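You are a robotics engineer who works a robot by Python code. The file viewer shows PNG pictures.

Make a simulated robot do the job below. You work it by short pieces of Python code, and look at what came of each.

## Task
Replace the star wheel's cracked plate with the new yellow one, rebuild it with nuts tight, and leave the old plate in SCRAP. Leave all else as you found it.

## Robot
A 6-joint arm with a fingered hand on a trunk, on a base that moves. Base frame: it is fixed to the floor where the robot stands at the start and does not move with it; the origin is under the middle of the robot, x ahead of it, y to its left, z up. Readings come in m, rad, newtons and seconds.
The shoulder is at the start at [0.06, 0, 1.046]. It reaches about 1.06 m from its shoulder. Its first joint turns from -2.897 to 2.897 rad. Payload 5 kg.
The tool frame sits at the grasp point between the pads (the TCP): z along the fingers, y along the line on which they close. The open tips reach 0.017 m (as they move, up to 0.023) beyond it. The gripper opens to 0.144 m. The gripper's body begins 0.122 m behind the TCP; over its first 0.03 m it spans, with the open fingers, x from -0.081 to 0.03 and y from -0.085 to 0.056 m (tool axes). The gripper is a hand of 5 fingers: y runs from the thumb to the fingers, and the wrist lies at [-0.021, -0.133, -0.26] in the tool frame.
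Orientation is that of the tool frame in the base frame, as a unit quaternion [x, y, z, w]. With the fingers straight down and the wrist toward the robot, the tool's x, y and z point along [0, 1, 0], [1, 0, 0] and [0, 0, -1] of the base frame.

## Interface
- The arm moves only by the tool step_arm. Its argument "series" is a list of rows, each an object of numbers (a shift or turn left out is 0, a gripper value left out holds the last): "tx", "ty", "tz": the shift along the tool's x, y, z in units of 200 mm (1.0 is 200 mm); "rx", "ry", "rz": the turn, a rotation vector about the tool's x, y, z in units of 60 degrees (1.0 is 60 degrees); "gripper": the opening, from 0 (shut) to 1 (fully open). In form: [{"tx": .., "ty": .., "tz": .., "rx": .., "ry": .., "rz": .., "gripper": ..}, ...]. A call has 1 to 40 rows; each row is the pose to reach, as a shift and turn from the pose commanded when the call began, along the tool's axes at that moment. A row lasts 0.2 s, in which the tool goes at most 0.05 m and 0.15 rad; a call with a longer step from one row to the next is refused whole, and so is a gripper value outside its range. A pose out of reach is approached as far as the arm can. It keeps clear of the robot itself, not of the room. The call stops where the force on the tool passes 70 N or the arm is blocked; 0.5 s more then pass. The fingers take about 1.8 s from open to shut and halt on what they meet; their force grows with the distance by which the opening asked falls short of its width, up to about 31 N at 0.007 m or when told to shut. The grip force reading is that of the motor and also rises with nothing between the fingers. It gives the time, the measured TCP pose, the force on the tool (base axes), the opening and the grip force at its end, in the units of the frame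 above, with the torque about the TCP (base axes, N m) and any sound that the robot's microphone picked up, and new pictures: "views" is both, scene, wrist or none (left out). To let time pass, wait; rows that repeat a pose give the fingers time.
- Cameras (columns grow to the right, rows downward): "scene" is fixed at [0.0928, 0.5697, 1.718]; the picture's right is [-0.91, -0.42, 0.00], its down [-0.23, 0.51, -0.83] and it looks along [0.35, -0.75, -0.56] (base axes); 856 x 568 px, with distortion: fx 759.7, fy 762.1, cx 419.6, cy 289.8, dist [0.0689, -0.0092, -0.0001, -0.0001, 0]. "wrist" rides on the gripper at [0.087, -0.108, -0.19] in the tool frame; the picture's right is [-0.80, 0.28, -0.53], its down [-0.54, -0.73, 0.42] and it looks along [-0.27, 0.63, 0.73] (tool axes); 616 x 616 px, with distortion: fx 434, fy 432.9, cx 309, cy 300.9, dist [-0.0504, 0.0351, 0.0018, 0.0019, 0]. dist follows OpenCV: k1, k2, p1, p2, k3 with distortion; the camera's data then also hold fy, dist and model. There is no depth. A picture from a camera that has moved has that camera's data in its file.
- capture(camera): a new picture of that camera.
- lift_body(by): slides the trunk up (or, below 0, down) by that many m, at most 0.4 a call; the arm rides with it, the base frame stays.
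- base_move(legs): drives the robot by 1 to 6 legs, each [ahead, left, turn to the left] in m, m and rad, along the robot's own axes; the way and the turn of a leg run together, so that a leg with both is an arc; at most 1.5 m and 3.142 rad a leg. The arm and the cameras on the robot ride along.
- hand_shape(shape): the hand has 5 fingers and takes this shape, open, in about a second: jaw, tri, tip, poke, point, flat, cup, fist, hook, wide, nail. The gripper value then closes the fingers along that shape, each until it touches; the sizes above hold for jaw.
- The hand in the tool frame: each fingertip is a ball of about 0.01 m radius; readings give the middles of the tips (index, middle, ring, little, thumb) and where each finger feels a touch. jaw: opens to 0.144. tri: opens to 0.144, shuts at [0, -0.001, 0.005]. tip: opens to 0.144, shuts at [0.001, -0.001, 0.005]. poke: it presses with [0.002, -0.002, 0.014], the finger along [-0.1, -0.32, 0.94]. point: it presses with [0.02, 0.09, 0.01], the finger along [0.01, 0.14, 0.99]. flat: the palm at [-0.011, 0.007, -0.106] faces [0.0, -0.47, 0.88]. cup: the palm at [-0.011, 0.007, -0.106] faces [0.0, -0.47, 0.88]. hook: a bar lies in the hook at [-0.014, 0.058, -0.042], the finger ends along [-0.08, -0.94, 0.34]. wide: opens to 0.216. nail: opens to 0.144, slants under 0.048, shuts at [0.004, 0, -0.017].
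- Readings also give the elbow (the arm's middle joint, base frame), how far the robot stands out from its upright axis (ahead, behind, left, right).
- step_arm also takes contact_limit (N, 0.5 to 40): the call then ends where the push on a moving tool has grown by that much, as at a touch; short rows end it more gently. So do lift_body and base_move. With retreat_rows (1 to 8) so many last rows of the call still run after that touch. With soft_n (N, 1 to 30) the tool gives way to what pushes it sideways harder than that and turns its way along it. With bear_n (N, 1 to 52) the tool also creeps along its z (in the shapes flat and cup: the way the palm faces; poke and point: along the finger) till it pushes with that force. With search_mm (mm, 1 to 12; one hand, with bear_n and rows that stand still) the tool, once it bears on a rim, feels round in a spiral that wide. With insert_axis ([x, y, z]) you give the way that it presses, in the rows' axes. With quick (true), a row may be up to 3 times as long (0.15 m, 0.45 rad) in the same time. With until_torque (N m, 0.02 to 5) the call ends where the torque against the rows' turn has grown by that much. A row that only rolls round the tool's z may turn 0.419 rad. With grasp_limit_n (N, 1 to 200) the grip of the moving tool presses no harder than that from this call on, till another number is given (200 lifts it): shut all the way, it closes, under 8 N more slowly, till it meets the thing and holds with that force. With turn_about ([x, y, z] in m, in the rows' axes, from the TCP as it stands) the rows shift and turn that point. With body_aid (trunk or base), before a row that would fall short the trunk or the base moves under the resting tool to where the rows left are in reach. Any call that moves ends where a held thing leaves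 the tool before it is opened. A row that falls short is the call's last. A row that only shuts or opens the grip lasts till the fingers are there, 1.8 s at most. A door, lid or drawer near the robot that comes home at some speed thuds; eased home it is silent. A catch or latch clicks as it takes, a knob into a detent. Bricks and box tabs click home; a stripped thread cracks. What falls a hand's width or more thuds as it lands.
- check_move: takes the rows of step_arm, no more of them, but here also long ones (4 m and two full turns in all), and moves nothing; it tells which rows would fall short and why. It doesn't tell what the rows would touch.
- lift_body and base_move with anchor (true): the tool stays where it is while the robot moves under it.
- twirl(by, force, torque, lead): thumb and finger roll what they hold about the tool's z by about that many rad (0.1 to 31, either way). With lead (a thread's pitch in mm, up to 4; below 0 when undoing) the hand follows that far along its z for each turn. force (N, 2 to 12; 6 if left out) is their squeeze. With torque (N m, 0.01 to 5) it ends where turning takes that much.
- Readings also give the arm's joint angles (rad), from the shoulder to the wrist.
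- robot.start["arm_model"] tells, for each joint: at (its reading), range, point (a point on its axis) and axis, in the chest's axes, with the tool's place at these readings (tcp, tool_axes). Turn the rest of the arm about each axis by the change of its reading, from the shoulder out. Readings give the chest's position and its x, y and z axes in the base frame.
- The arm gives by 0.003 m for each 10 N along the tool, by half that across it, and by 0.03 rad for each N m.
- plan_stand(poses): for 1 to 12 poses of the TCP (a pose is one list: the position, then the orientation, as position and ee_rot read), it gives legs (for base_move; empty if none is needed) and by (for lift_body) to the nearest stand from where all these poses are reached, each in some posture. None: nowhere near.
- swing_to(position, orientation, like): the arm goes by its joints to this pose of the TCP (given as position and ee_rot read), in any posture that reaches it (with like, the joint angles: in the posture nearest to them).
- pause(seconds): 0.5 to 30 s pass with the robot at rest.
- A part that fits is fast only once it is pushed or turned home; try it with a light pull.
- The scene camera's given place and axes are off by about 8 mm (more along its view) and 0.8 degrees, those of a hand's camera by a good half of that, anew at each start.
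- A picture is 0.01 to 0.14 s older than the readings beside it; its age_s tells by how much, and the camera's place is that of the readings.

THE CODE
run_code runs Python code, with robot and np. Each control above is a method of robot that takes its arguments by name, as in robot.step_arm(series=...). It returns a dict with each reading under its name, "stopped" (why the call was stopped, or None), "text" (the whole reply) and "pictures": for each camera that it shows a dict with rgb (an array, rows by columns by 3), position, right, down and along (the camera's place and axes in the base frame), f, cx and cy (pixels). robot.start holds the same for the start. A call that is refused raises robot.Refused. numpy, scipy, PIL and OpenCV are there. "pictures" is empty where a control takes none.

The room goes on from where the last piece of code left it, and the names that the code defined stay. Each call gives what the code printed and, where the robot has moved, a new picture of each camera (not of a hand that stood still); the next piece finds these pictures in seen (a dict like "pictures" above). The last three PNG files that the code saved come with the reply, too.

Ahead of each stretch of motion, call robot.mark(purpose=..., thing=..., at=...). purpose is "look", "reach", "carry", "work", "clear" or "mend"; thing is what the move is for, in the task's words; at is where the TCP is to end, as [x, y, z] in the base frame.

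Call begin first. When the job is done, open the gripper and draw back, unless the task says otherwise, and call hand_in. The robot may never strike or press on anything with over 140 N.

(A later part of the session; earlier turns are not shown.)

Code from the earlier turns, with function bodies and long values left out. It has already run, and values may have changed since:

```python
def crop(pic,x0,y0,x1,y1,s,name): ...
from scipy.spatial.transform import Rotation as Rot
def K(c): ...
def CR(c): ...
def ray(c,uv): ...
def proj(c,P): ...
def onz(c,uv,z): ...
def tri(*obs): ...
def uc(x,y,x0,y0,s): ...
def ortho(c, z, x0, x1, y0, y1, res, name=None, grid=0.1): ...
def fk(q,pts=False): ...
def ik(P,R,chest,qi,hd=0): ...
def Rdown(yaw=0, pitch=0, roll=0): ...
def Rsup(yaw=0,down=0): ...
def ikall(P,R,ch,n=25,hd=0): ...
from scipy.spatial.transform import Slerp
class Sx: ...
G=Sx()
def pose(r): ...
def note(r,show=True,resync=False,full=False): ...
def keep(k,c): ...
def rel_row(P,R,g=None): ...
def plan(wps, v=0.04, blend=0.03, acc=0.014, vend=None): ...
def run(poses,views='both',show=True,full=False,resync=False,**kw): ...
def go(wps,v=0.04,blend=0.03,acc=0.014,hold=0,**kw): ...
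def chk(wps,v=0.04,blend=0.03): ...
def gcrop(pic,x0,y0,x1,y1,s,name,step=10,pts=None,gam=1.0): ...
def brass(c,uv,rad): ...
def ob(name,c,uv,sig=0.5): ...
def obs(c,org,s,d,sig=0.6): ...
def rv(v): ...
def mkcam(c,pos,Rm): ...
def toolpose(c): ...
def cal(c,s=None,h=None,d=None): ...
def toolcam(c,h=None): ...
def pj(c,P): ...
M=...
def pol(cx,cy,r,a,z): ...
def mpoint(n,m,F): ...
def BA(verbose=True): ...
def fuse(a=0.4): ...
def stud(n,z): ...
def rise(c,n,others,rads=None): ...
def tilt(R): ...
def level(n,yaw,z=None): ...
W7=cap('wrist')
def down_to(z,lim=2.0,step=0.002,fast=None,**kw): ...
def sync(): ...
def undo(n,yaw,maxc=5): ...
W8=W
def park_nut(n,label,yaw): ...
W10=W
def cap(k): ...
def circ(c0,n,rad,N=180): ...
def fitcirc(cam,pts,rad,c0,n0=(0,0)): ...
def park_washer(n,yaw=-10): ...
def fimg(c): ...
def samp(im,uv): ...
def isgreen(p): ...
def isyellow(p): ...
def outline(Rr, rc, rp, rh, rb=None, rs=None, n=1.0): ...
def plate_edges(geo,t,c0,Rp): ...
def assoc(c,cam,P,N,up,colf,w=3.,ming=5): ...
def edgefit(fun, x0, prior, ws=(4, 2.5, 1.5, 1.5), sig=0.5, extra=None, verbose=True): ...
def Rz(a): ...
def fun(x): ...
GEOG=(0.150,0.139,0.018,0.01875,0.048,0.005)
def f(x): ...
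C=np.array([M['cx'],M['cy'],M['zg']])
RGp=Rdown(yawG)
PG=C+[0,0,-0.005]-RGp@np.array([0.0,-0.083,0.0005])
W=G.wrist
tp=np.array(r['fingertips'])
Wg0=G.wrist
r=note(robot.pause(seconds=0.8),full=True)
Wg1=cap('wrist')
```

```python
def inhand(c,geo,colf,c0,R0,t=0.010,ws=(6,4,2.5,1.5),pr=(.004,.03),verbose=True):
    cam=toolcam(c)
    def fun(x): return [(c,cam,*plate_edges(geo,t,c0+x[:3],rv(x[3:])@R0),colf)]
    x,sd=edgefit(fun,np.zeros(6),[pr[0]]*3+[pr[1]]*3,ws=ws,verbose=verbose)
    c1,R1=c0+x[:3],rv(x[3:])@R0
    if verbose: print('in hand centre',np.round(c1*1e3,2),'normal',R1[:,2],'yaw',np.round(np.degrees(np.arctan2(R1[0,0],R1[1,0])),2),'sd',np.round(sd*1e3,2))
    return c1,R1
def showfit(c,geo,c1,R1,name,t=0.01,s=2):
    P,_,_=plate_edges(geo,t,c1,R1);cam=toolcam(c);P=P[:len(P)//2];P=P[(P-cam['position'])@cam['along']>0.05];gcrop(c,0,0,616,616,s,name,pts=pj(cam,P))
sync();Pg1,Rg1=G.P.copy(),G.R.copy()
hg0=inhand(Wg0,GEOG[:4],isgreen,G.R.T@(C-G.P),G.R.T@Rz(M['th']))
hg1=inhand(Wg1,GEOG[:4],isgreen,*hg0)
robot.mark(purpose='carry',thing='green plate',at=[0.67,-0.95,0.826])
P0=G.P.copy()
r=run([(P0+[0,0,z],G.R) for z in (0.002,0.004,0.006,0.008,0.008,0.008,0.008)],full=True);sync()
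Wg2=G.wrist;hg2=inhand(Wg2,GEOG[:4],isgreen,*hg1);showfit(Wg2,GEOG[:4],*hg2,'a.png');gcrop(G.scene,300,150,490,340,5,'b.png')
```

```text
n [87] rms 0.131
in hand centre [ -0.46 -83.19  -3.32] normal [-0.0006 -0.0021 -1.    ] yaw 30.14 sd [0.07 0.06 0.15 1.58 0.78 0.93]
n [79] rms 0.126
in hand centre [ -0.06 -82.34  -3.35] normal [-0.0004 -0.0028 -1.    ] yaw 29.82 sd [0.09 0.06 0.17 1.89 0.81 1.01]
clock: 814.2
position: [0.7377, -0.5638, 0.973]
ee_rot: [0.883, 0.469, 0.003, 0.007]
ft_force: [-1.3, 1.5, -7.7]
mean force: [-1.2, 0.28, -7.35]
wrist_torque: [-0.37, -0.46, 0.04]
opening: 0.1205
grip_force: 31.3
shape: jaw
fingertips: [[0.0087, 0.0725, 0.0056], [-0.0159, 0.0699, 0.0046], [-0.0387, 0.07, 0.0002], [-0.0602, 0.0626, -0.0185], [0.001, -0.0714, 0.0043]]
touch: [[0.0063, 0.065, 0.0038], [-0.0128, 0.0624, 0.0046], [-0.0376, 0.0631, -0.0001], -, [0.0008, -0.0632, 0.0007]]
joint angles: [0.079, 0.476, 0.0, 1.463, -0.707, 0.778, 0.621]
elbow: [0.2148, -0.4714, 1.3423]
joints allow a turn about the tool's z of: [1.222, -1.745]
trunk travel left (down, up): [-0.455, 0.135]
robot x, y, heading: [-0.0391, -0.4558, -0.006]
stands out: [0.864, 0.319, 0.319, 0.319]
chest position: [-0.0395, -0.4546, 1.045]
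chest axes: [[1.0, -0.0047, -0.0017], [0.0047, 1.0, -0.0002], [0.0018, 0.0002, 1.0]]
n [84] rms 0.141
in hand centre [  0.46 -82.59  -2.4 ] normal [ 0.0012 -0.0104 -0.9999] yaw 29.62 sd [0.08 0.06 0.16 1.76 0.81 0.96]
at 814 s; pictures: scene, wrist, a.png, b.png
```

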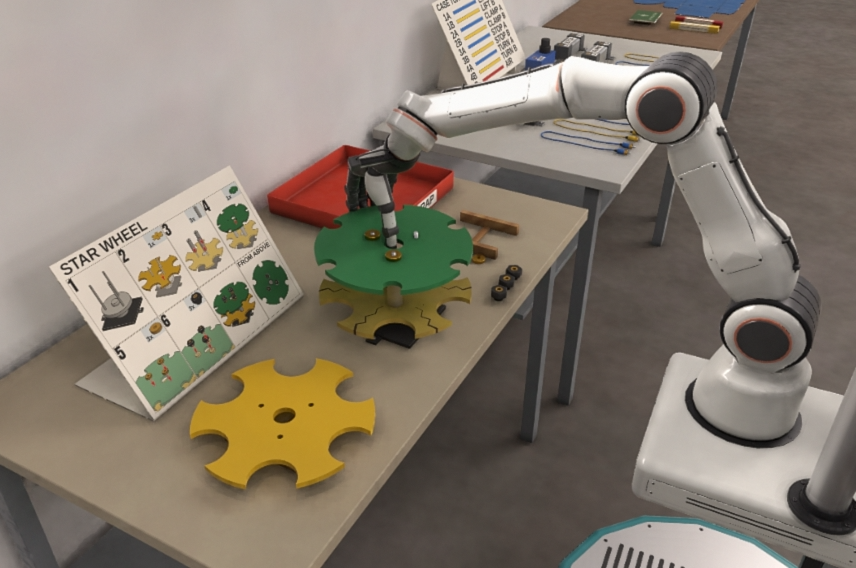

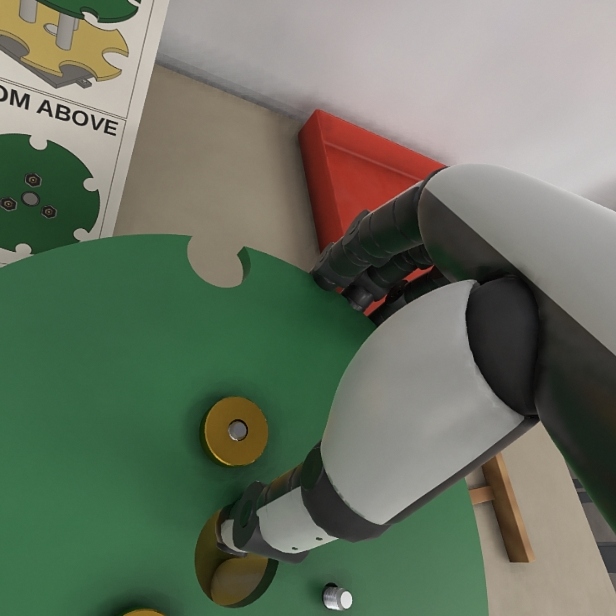

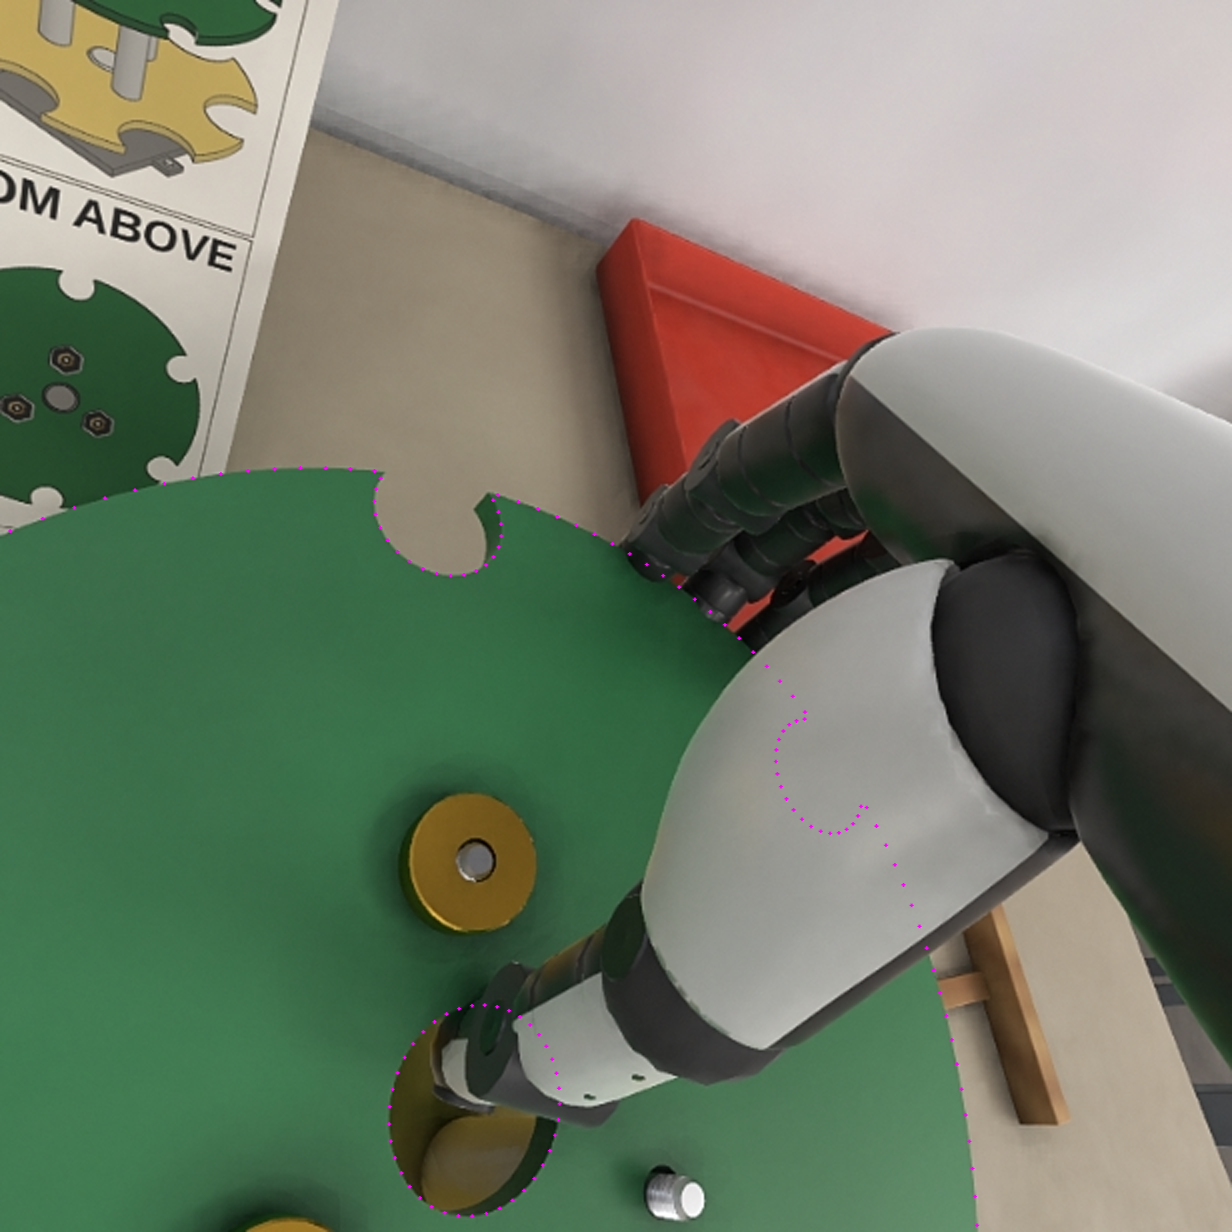

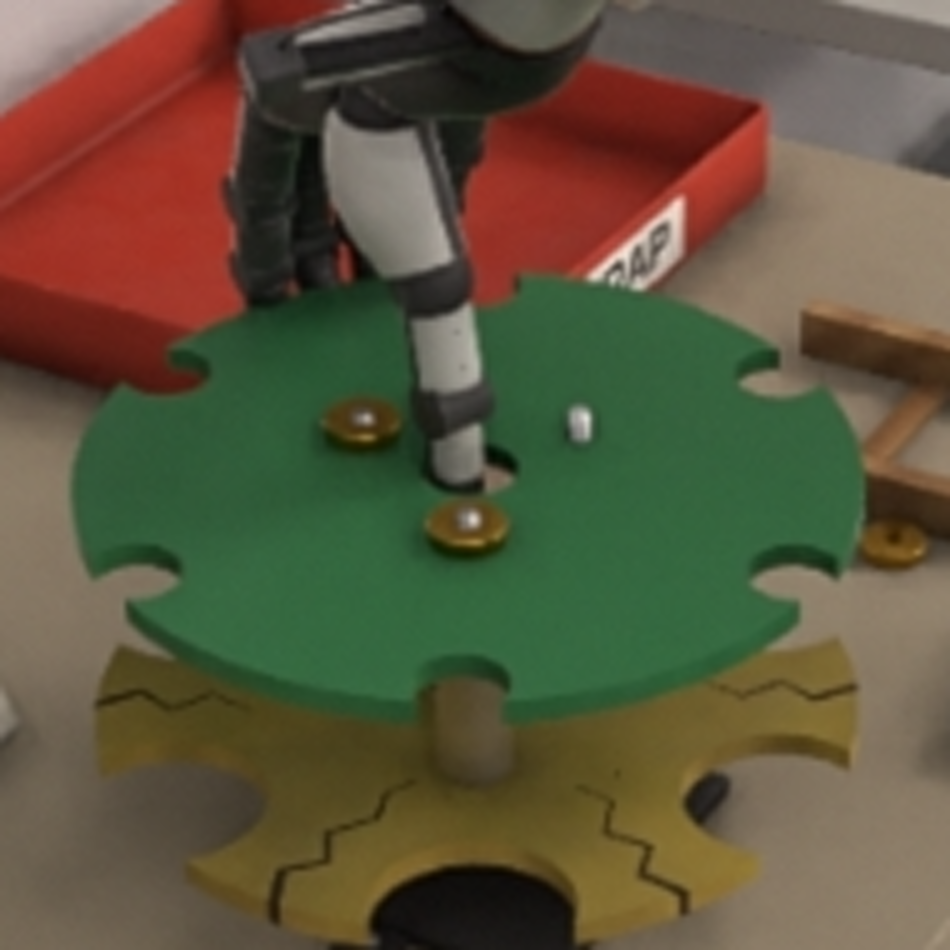

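```python
def plate_world(h,P=None,R=None):
    P=G.P if P is None else P;R=G.R if R is None else R
    c=P+R@h[0];Rp=R@h[1];return c,Rp
def say(h):
    c,Rp=plate_world(h);print('plate centre',c,'normal',Rp[:,2],'yaw',np.round(np.degrees(np.arctan2(Rp[1,0],Rp[0,0])),2),'off axis mm',np.round((c-C)[:2]*1e3,2))
def tool_for(h,c,yaw):
    R=Rz(yaw)@h[1].T;return np.array(c)-R@h[0],R
say(hg2)
c,_=plate_world(hg2)
ps=[]
for k,z in enumerate((0.002,0.005,0.009,0.013,0.017,0.022,0.028,0.034)):
    P,R=tool_for(hg2,[C[0]-0.0003,C[1],c[2]+z],M['th'])
    if k==0: P=(P+G.P)/2+[0,0,.001];R=Slerp([0,1],Rot.from_matrix([G.R,R]))(0.5).as_matrix()
    ps.append((P,R))
r=run(ps+[ps[-1]]*2);sync()
Wg3=G.wrist;hg3=inhand(Wg3,GEOG[:4],isgreen,*hg2);say(hg3);gcrop(Wg3,130,380,430,616,4,'a.png');gcrop(G.scene,300,150,490,340,5,'b.png')
```

```text
plate centre [ 0.6704 -0.5178  0.9737] normal [-0.0204  0.0166  0.9997] yaw -4.37 off axis mm [ 1.12 -0.43]
t816.4 P [ 0.7383 -0.5615  1.0066] dP(mm) [0.8 1.9 2.2] dR(mrad) [ 9.7 12.2  0.3] F [0.5, 0.3, -7.4] T [-0.35, -0.49, 0.02] op 0.1197 gf 31.3 stop None
    {'mean force': [0.03, -0.2, -6.51], 'touch': [[0.0074, 0.0664, 0.0026], [-0.0136, 0.0632, 0.0051], [-0.0368, 0.0638, -0.0003], None, [0.0005, -0.0633, 0.0007]], "joints allow a turn about the tool's z of": [1.222, -1.745]}
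n [85] rms 0.173
in hand centre [  0.58 -82.14  -2.41] normal [-0.0046 -0.0109 -0.9999] yaw 29.59 sd [0.08 0.06 0.16 1.74 0.81 0.97]
plate centre [ 0.6703 -0.517   1.0113] normal [ 0.0089 -0.0138  0.9999] yaw -3.89 off axis mm [1.05 0.43]
at 816 s; pictures: scene, wrist, a.png, b.png
```

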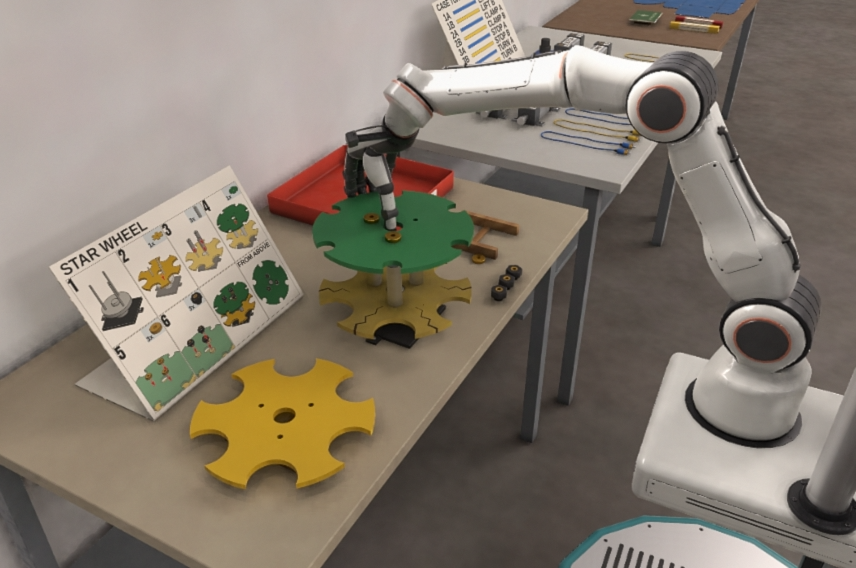

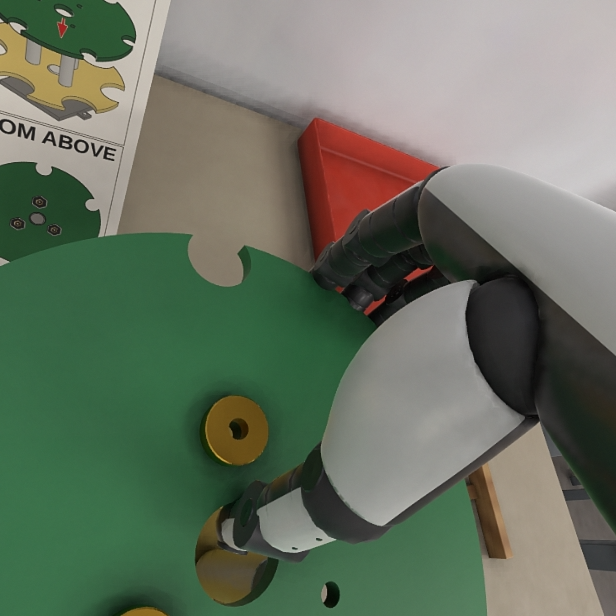

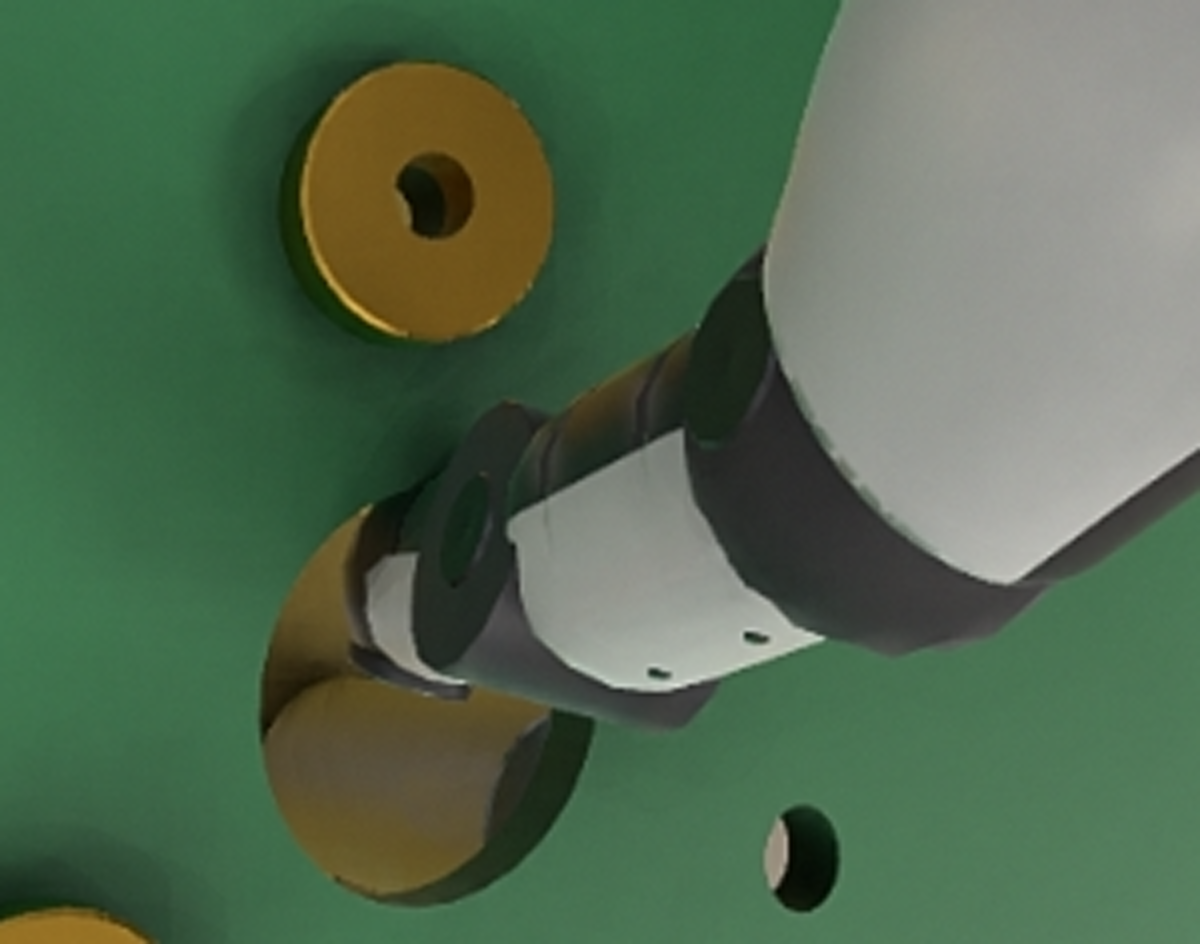

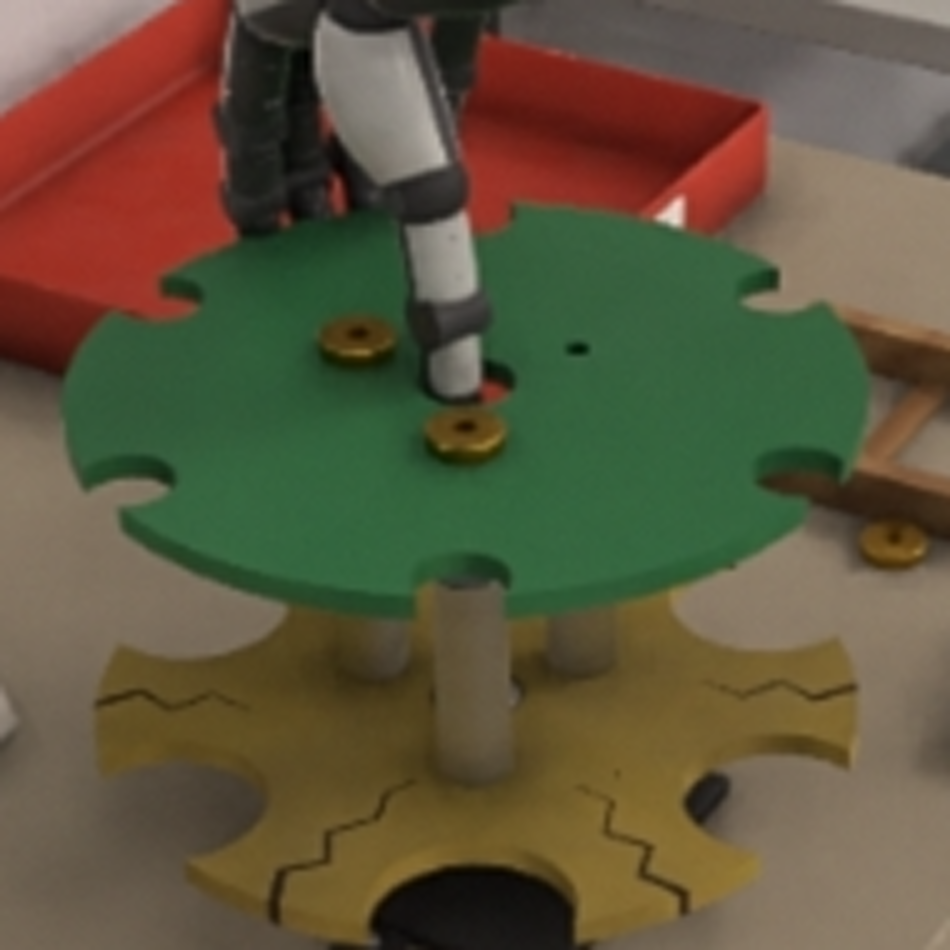

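```python
REST=np.array([0.6353,-0.8757,0.8345]);yR=M['th']-np.radians(30)
c,_=plate_world(hg3)
wp=[tool_for(hg3,[c[0],c[1]-0.02,1.035],M['th']),tool_for(hg3,[REST[0],REST[1]+0.03,1.02],yR),tool_for(hg3,REST+[0,0,0.10],yR),tool_for(hg3,REST+[0,0,0.018],yR)]
chk(wp)
robot.mark(purpose='carry',thing='green plate',at=list(tool_for(hg3,REST,yR)[0]))
r=go(wp,v=0.03,acc=0.007,blend=0.06);sync()
Wg4=G.wrist;hg4=inhand(Wg4,GEOG[:4],isgreen,*hg3);say(hg4);gcrop(G.scene,330,120,580,350,4,'b.png')
```

```text
every row is in reach
fingertips at the last pose, as now bent (base frame): [[0.709, -1.009, 0.842], [0.686, -1.019, 0.842], [0.666, -1.03, 0.847], [0.644, -1.032, 0.866], [0.639, -0.886, 0.845]]
t822.2 P [ 0.6698 -0.9484  0.8475] dP(mm) [-1.6  1.1 -1.7] dR(mrad) [ 2.6 -0.4  0.4] F [-0.2, 0.6, -7.7] T [-0.5, -0.26, 0.0] op 0.1192 gf 31.6 stop None
    {'touch': [[0.0057, 0.0669, 0.004], [-0.0125, 0.0624, 0.0046], [-0.0374, 0.0626, 0.001], None, [0.001, -0.0623, 0.0009]], "joints allow a turn about the tool's z of": [0.698, -1.396]}
n [69] rms 0.19
in hand centre [  0.51 -82.39  -1.72] normal [-0.0144 -0.0151 -0.9998] yaw 29.63 sd [0.14 0.06 0.32 2.41 3.19 1.48]
plate centre [ 0.6338 -0.8752  0.8506] normal [-0.0109 -0.0036  0.9999] yaw -33.95 off axis mm [ -35.4  -357.76]
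at 822 s; pictures: scene, wrist, b.png
```

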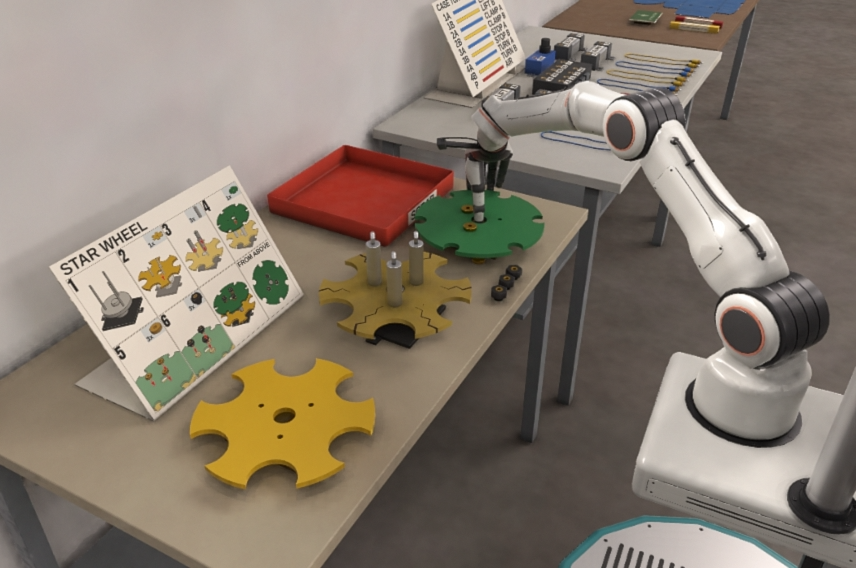

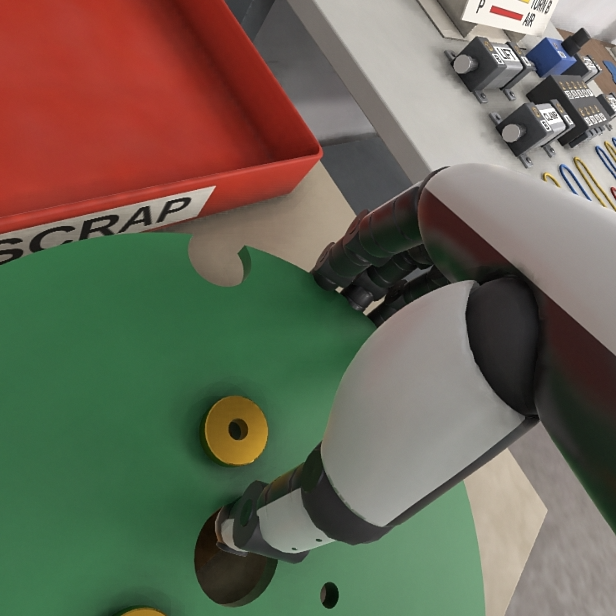

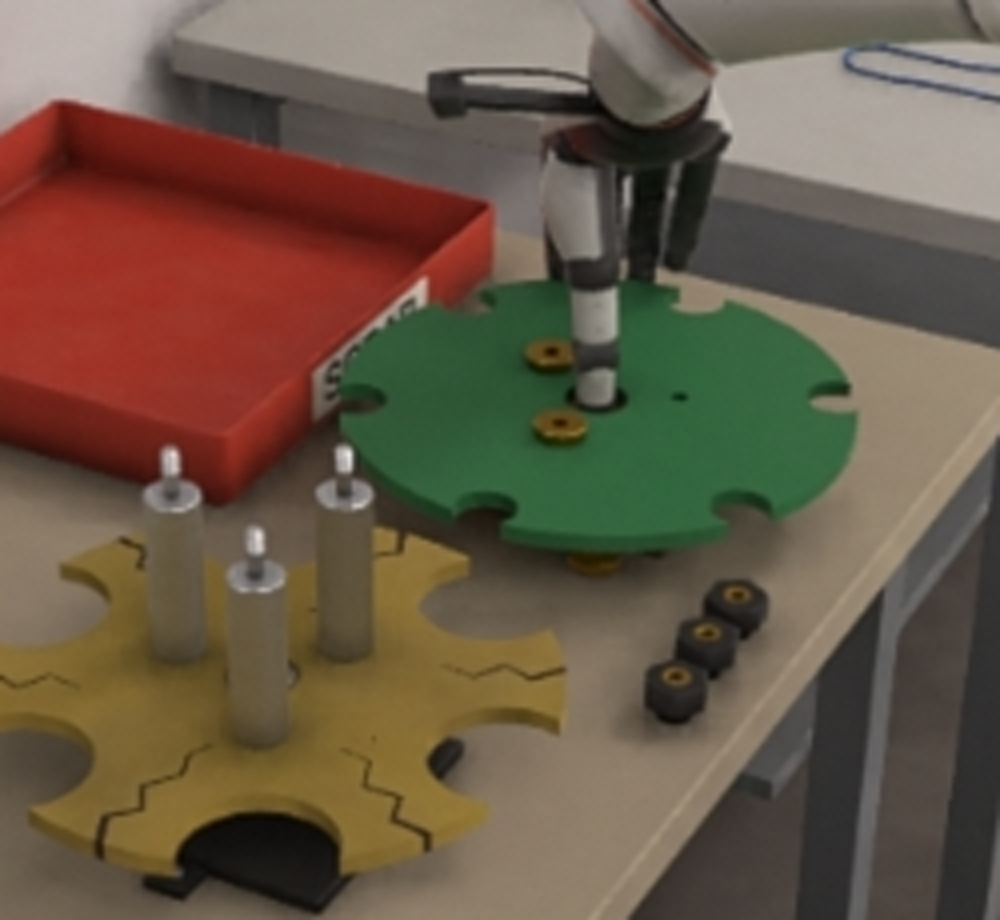

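```python
P,R=tool_for(hg4,REST+[0.0005,0,0.006],yR)
ps=[((G.P+P)/2,R),(P,R)]+[(P-[0,0,0.0012*i],R) for i in range(1,10)]
r=run(ps,contact_limit=5.5);sync();say(hg4)
Wg5=G.wrist;hg5=inhand(Wg5,GEOG[:4],isgreen,*hg4);say(hg5)
```

```text
t825.0 P [ 0.6716 -0.9488  0.8306] dP(mm) [0. 0. 0.] dR(mrad) [0. 0. 0.] F [0.4, -0.2, -4.5] T [-0.53, -0.22, 0.03] op 0.1183 gf 31.1 stop stopped in row 11: the force on the tool changed by as much as was asked; the commanded pose now lies on the row's line, as far along as the tool got
    {'touch': [[0.0057, 0.0656, 0.0044], [-0.0134, 0.0627, 0.0044], [-0.0366, 0.0637, 0.001], None, [0.0001, -0.0627, 0.0013]], "joints allow a turn about the tool's z of": [0.698, -1.222], 'stopped in row 11': "the force on the tool changed by as much as was asked; the commanded pose now lies on the row's line, as far along as the tool got"}
plate centre [ 0.6354 -0.8756  0.8342] normal [-0.0033 -0.0027  1.    ] yaw -33.92 off axis mm [ -33.86 -358.16]
n [73] rms 0.18
in hand centre [ -0.47 -82.26  -2.19] normal [-0.0154 -0.013  -0.9998] yaw 29.96 sd [0.13 0.06 0.31 2.22 3.01 1.43]
plate centre [ 0.6346 -0.8761  0.8346] normal [-0.0033 -0.005   1.    ] yaw -33.59 off axis mm [ -34.67 -358.72]
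at 825 s; pictures: scene, wrist
```

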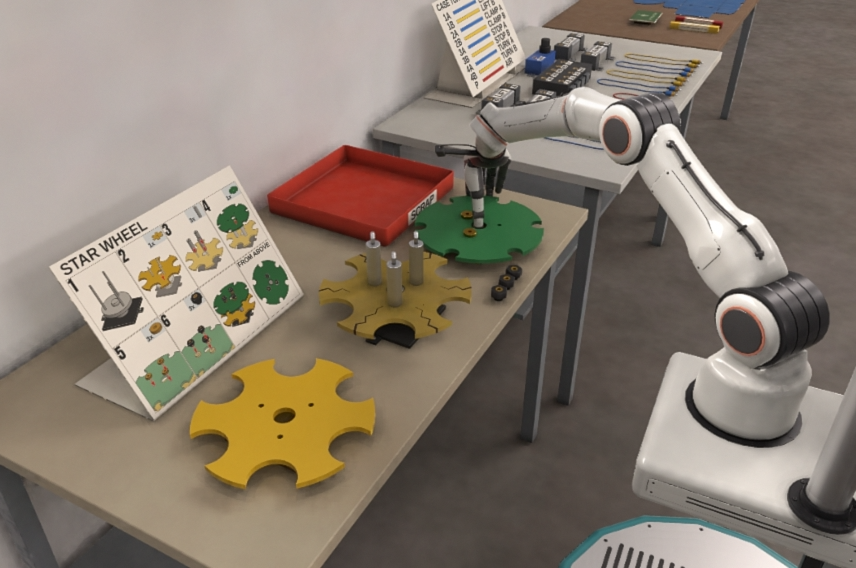

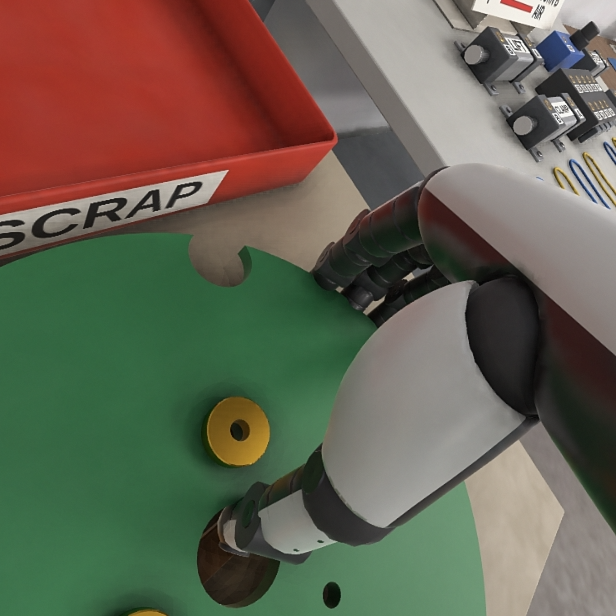

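```python
PGrest=(G.P.copy(),G.R.copy())
robot.mark(purpose='clear',thing='green plate',at=list(G.P+[0,0,0.04]))
r=run([(G.P,G.R,1.0)]);sync();Wg6=G.wrist;print(r['fingertips'])
hg6=inhand(Wg6,GEOG[:4],isgreen,*hg5);say(hg6);GREST=plate_world(hg6)
robot.mark(purpose='reach',thing='first spacer',at=list(stud('nL',0.956)))
P0=G.P.copy();YS=-15
r=go([(P0+[0,0,0.04],G.R),((P0[0]-0.02,P0[1]+0.05,1.05),Rdown(-45)),((0.62,-0.56,1.06),Rdown(YS))],v=0.045,blend=0.05);sync();W15=G.wrist
r=note(robot.hand_shape(shape='tri'));G.g=1.0;print(r['fingertips'])
gcrop(W15,0,100,400,500,3,'a.png',pts=pj(cal(W15),[stud(n,z) for n in ['nB','nL','nR'] for z in (0.96,0.985)]))
```

```text
t830.2 P [ 0.6707 -0.9485  0.8293] dP(mm) [-0.9  1.  -1.8] dR(mrad) [0.2 2.5 0.7] F [-1.1, -0.6, -1.0] T [0.0, 0.01, 0.01] op 0.1358 gf 0.0 stop None
    {'mean force': [0.04, -0.09, -0.15], "joints allow a turn about the tool's z of": [0.698, -1.222]}
[[0.0087, 0.0826, 0.0038], [-0.016, 0.0817, 0.0049], [-0.039, 0.0819, 0.0], [-0.0594, 0.0764, -0.024], [0.0002, -0.0829, 0.0033]]
n [74] rms 0.154
in hand centre [ -0.09 -82.17  -2.29] normal [-0.0127 -0.0185 -0.9997] yaw 29.94 sd [0.13 0.06 0.32 2.23 3.05 1.47]
plate centre [ 0.634  -0.8761  0.8339] normal [-0.001   0.0007  1.    ] yaw -33.55 off axis mm [ -35.2  -358.66]
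t834.9 P [ 0.622  -0.5585  1.0598] dP(mm) [ 2.   1.5 -0.2] dR(mrad) [-7.2 -0.5 -2. ] F [-0.4, 1.0, -0.4] T [0.02, -0.01, 0.0] op 0.1358 gf 0.1 stop None
    {"joints allow a turn about the tool's z of": [2.094, -1.92]}
t836.0 P [ 0.6219 -0.5584  1.0601] dP(mm) [-0.7  0.8  0.4] dR(mrad) [ 0.1 -0.7 -1.3] F [0.6, 0.8, 0.4] T [0.0, -0.01, -0.01] op 0.1359 gf 0.0 stop None
[[0.0114, 0.082, 0.0046], [-0.0121, 0.0814, 0.005], [-0.0358, -0.0126, -0.0723], [-0.0518, -0.0132, -0.0807], [0.0002, -0.0829, 0.0033]]
at 836 s; pictures: scene, wrist, a.png
```

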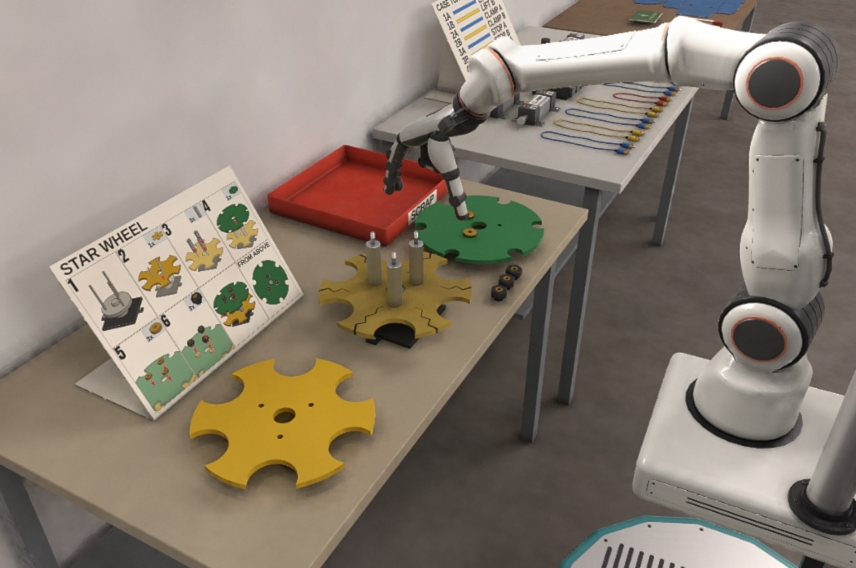

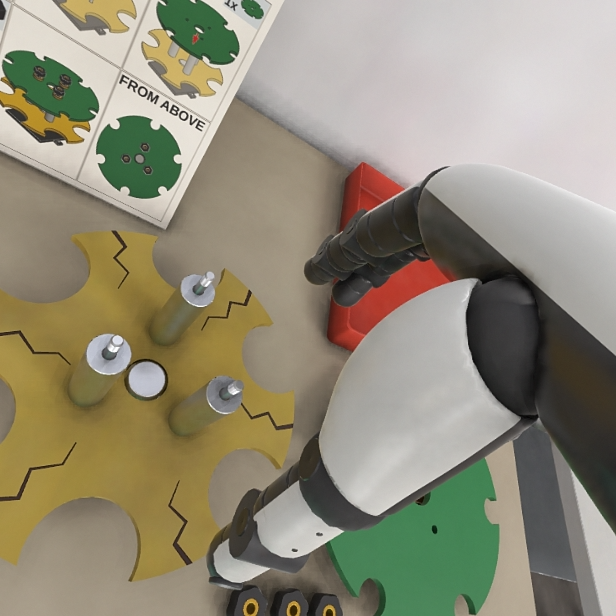

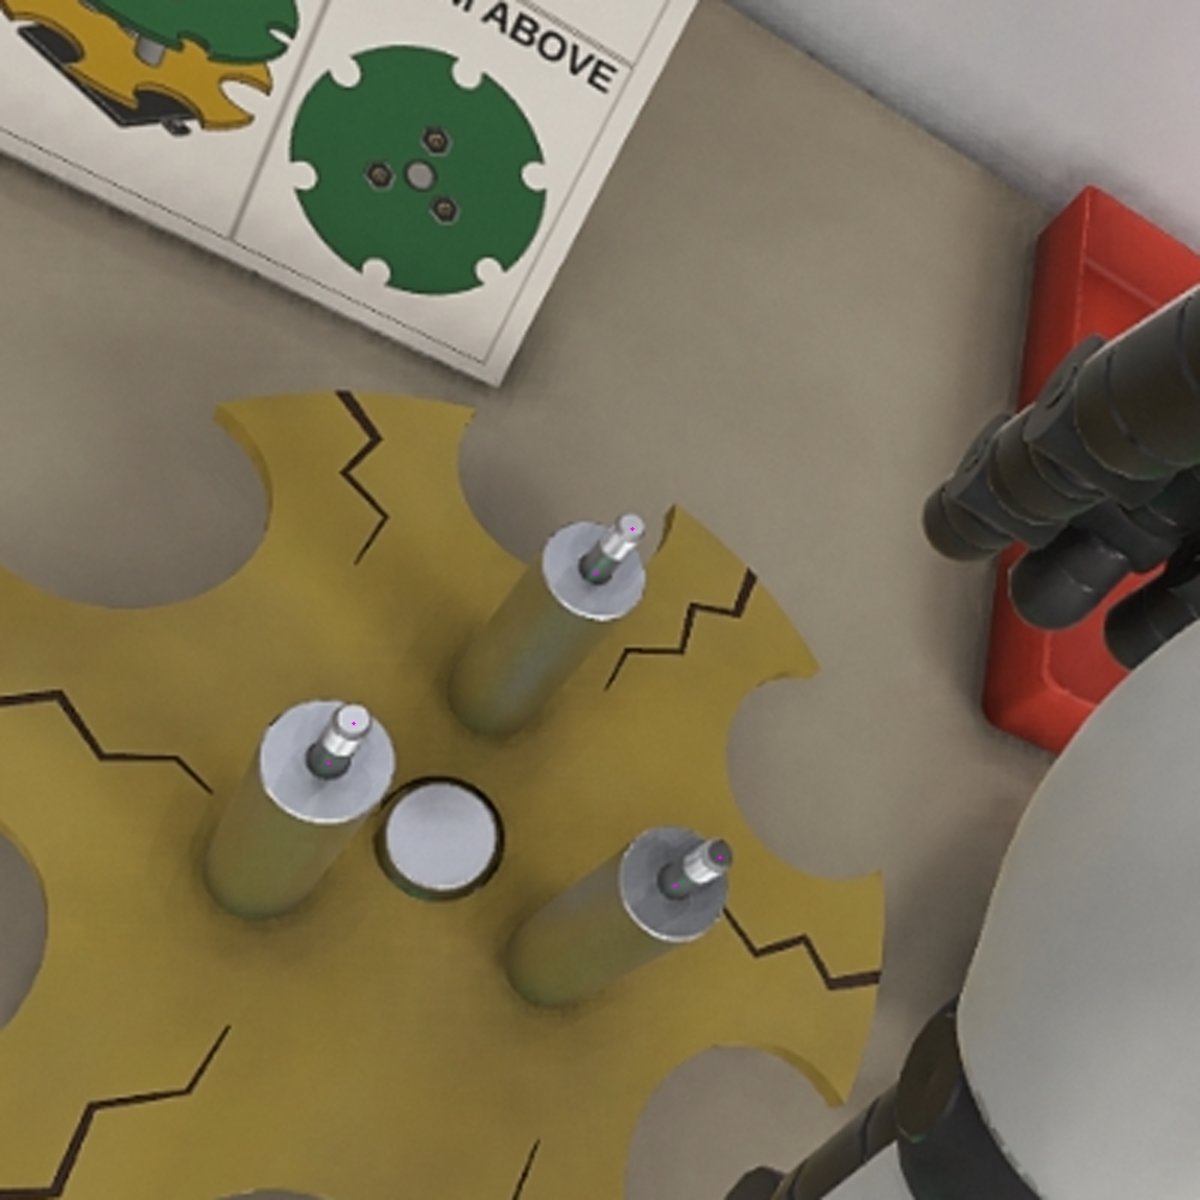

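```python
def isyellow(p): return (p[...,2]<0.56*p[...,0])&(p[...,1]>0.65*p[...,0])&(p[...,1]<1.05*p[...,0])&(p[...,0]>55)
def fun(x):
    o=[(W15,cal(W15,d=x[15:21]),*plate_edges(x[4:8],0.010,x[:3],Rz(x[3])),isyellow)]
    for c in (W7,W8,W10): o.append((c,cal(c),*plate_edges((*x[4:8],0.048,x[12]),0.010,x[8:11],Rz(x[11])),isyellow))
    return o
x0=np.r_[C[0],C[1],0.870,M['th'],0.15,0.138,0.04,0.01875,M['nx'],M['ny'],0.8345,M['nth'],0.005,0,0,np.zeros(6)]
x,sd=edgefit(fun,x0,np.r_[.001,.001,.0005,.01,.001,.003,.003,.0005,.003,.003,.001,.01,.001,1,1,[.0004]*3,[.001]*3],ws=(5,3,2,1.5))
print(x[:13],sd[:13],x[15:]*1e3)
ortho(cal(W15,d=x[15:21]),0.960,0.62,0.74,-0.58,-0.45,0.00012,'a.png',grid=0.01);
it=fun(x)[0];gcrop(it[0],0,200,320,600,3,'b.png',pts=pj(it[1],it[2][:len(it[2])//2]))
```

```text
n [177, 291, 259, 296] rms 0.185
[ 0.6701 -0.5173  0.8697 -0.0681  0.1504  0.1355  0.039   0.0186  0.6946 -0.1567  0.8336 -0.0693  0.0046] [0.0004 0.0004 0.0004 0.0012 0.0001 0.0002 0.0001 0.0001 0.0001 0.0004 0.0003 0.0005 0.0001] [-0.1356 -0.0177  0.1709  0.0012  0.5566  0.0231]
at 836 s; pictures: a.png, b.png
```

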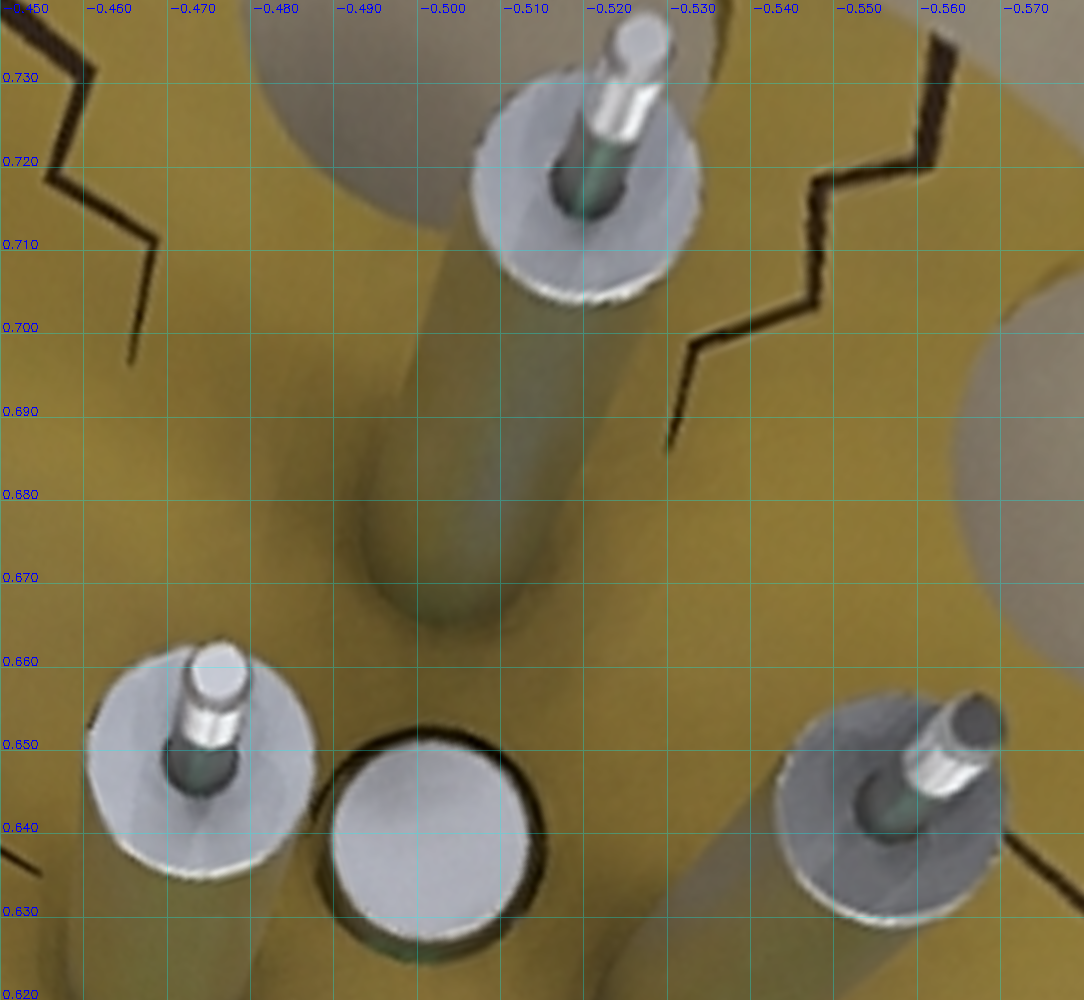

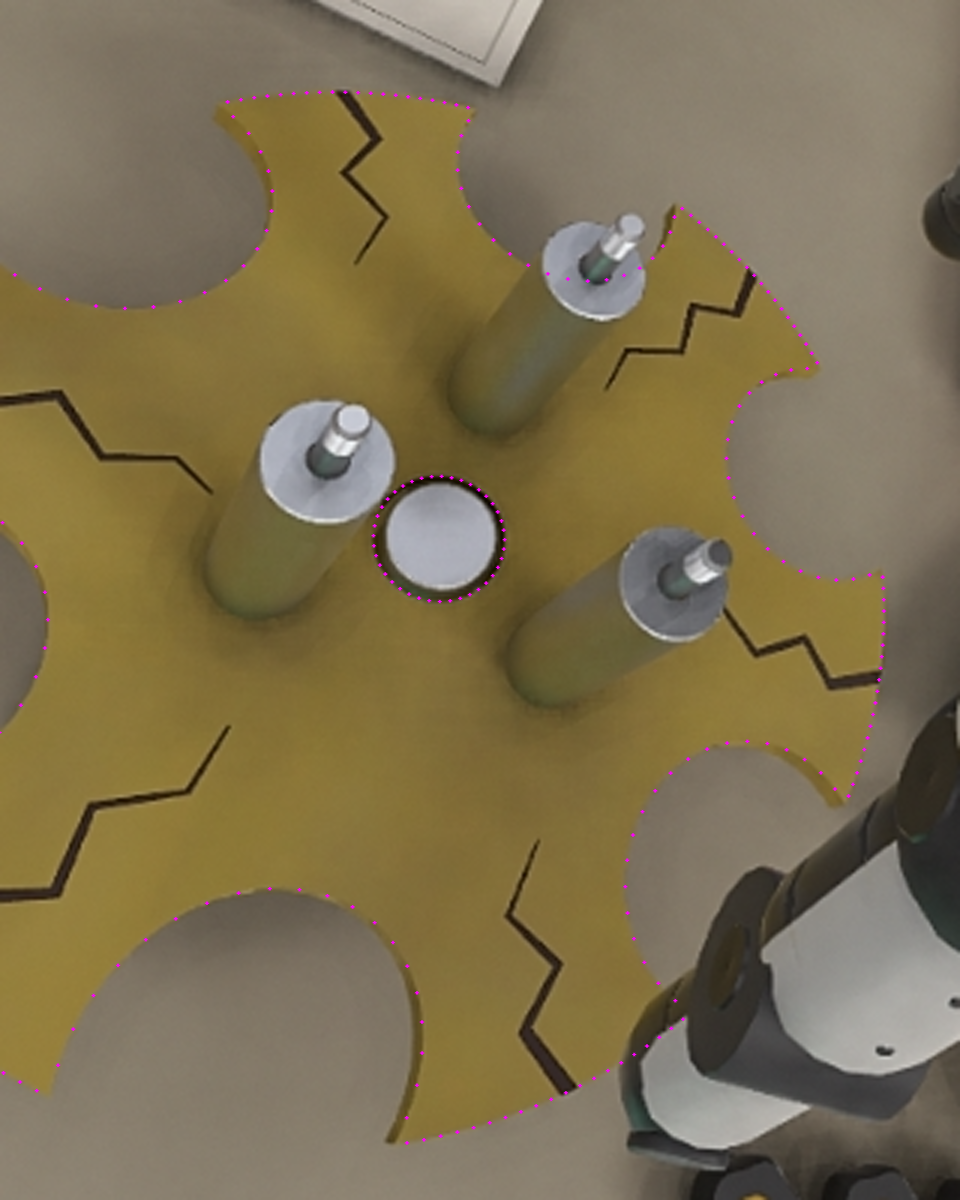

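```python
GEOY=(0.150,0.135,0.039,0.01875,0.048,0.00475);NEW=np.array([x[8],x[9],0.8342]);NTH=x[11]
SOFF=np.array([0,0.002,0]);RS=Rdown(YS)
def grip_spacer(n,label,first=False):
    P=stud(n,0.955)-RS@SOFF
    robot.mark(purpose='reach',thing=label,at=list(P))
    r=go([(P+[0,0,0.075],RS,0.32),(P+[0,0,0.04],RS,0.32)],v=0.02 if first else 0.045,acc=0.008 if first else 0.014,hold=2 if first else 0);sync();print(r['fingertips'])
    r=go([(P,RS)],v=0.02,contact_limit=4);sync()
    return r
r=grip_spacer('nL','first spacer',True)
if not r['stopped']:
    r=run([(G.P,G.R,0.0)]*2,grasp_limit_n=9);sync();print(r['fingertips'])
W=G.wrist;gcrop(W,150,270,400,520,4,'a.png');gcrop(G.scene,340,170,470,320,7,'b.png')
```

```text
t839.2 P [ 0.6458 -0.4728  0.9952] dP(mm) [-0.4  1.   0.2] dR(mrad) [ 5.6 -0.7  2.4] F [0.5, -0.5, 0.5] T [-0.02, -0.03, 0.02] op 0.0454 gf 0.1 stop None
    {'mean force': [-0.19, 0.31, -0.21], "joints allow a turn about the tool's z of": [2.094, -0.175]}
[[0.0126, 0.0332, 0.0054], [-0.0125, 0.0327, 0.0063], [-0.0362, -0.0108, -0.0793], [-0.0516, -0.0118, -0.0862], [0.0005, -0.0348, 0.0039]]
t841.3 P [ 0.6447 -0.474   0.9546] dP(mm) [-1.5 -0.2 -0.4] dR(mrad) [ 4.  -2.  -6.4] F [-0.3, -0.2, 0.4] T [-0.03, 0.03, 0.03] op 0.0453 gf 0.0 stop None
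    {"joints allow a turn about the tool's z of": [2.269, 0.0]}
t843.4 P [ 0.6463 -0.4743  0.9544] dP(mm) [ 1.1  0.5 -0.5] dR(mrad) [ 1.  -2.   0.5] F [2.3, -0.1, -0.3] T [0.0, -0.01, -0.02] op 0.0187 gf 9.4 stop None
    {'mean force': [0.91, -0.14, 0.22], 'touch': [[0.0081, 0.0113, 0.0056], [-0.0072, 0.0132, 0.0064], None, None, [-0.0008, -0.0122, 0.0044]], "joints allow a turn about the tool's z of": [2.269, 0.0]}
[[0.0135, 0.0177, 0.0058], [-0.0118, 0.019, 0.0058], [-0.0356, -0.0083, -0.0869], [-0.0522, -0.0093, -0.0952], [0.0001, -0.0206, 0.0041]]
at 843 s; pictures: scene, wrist, a.png, b.png
```

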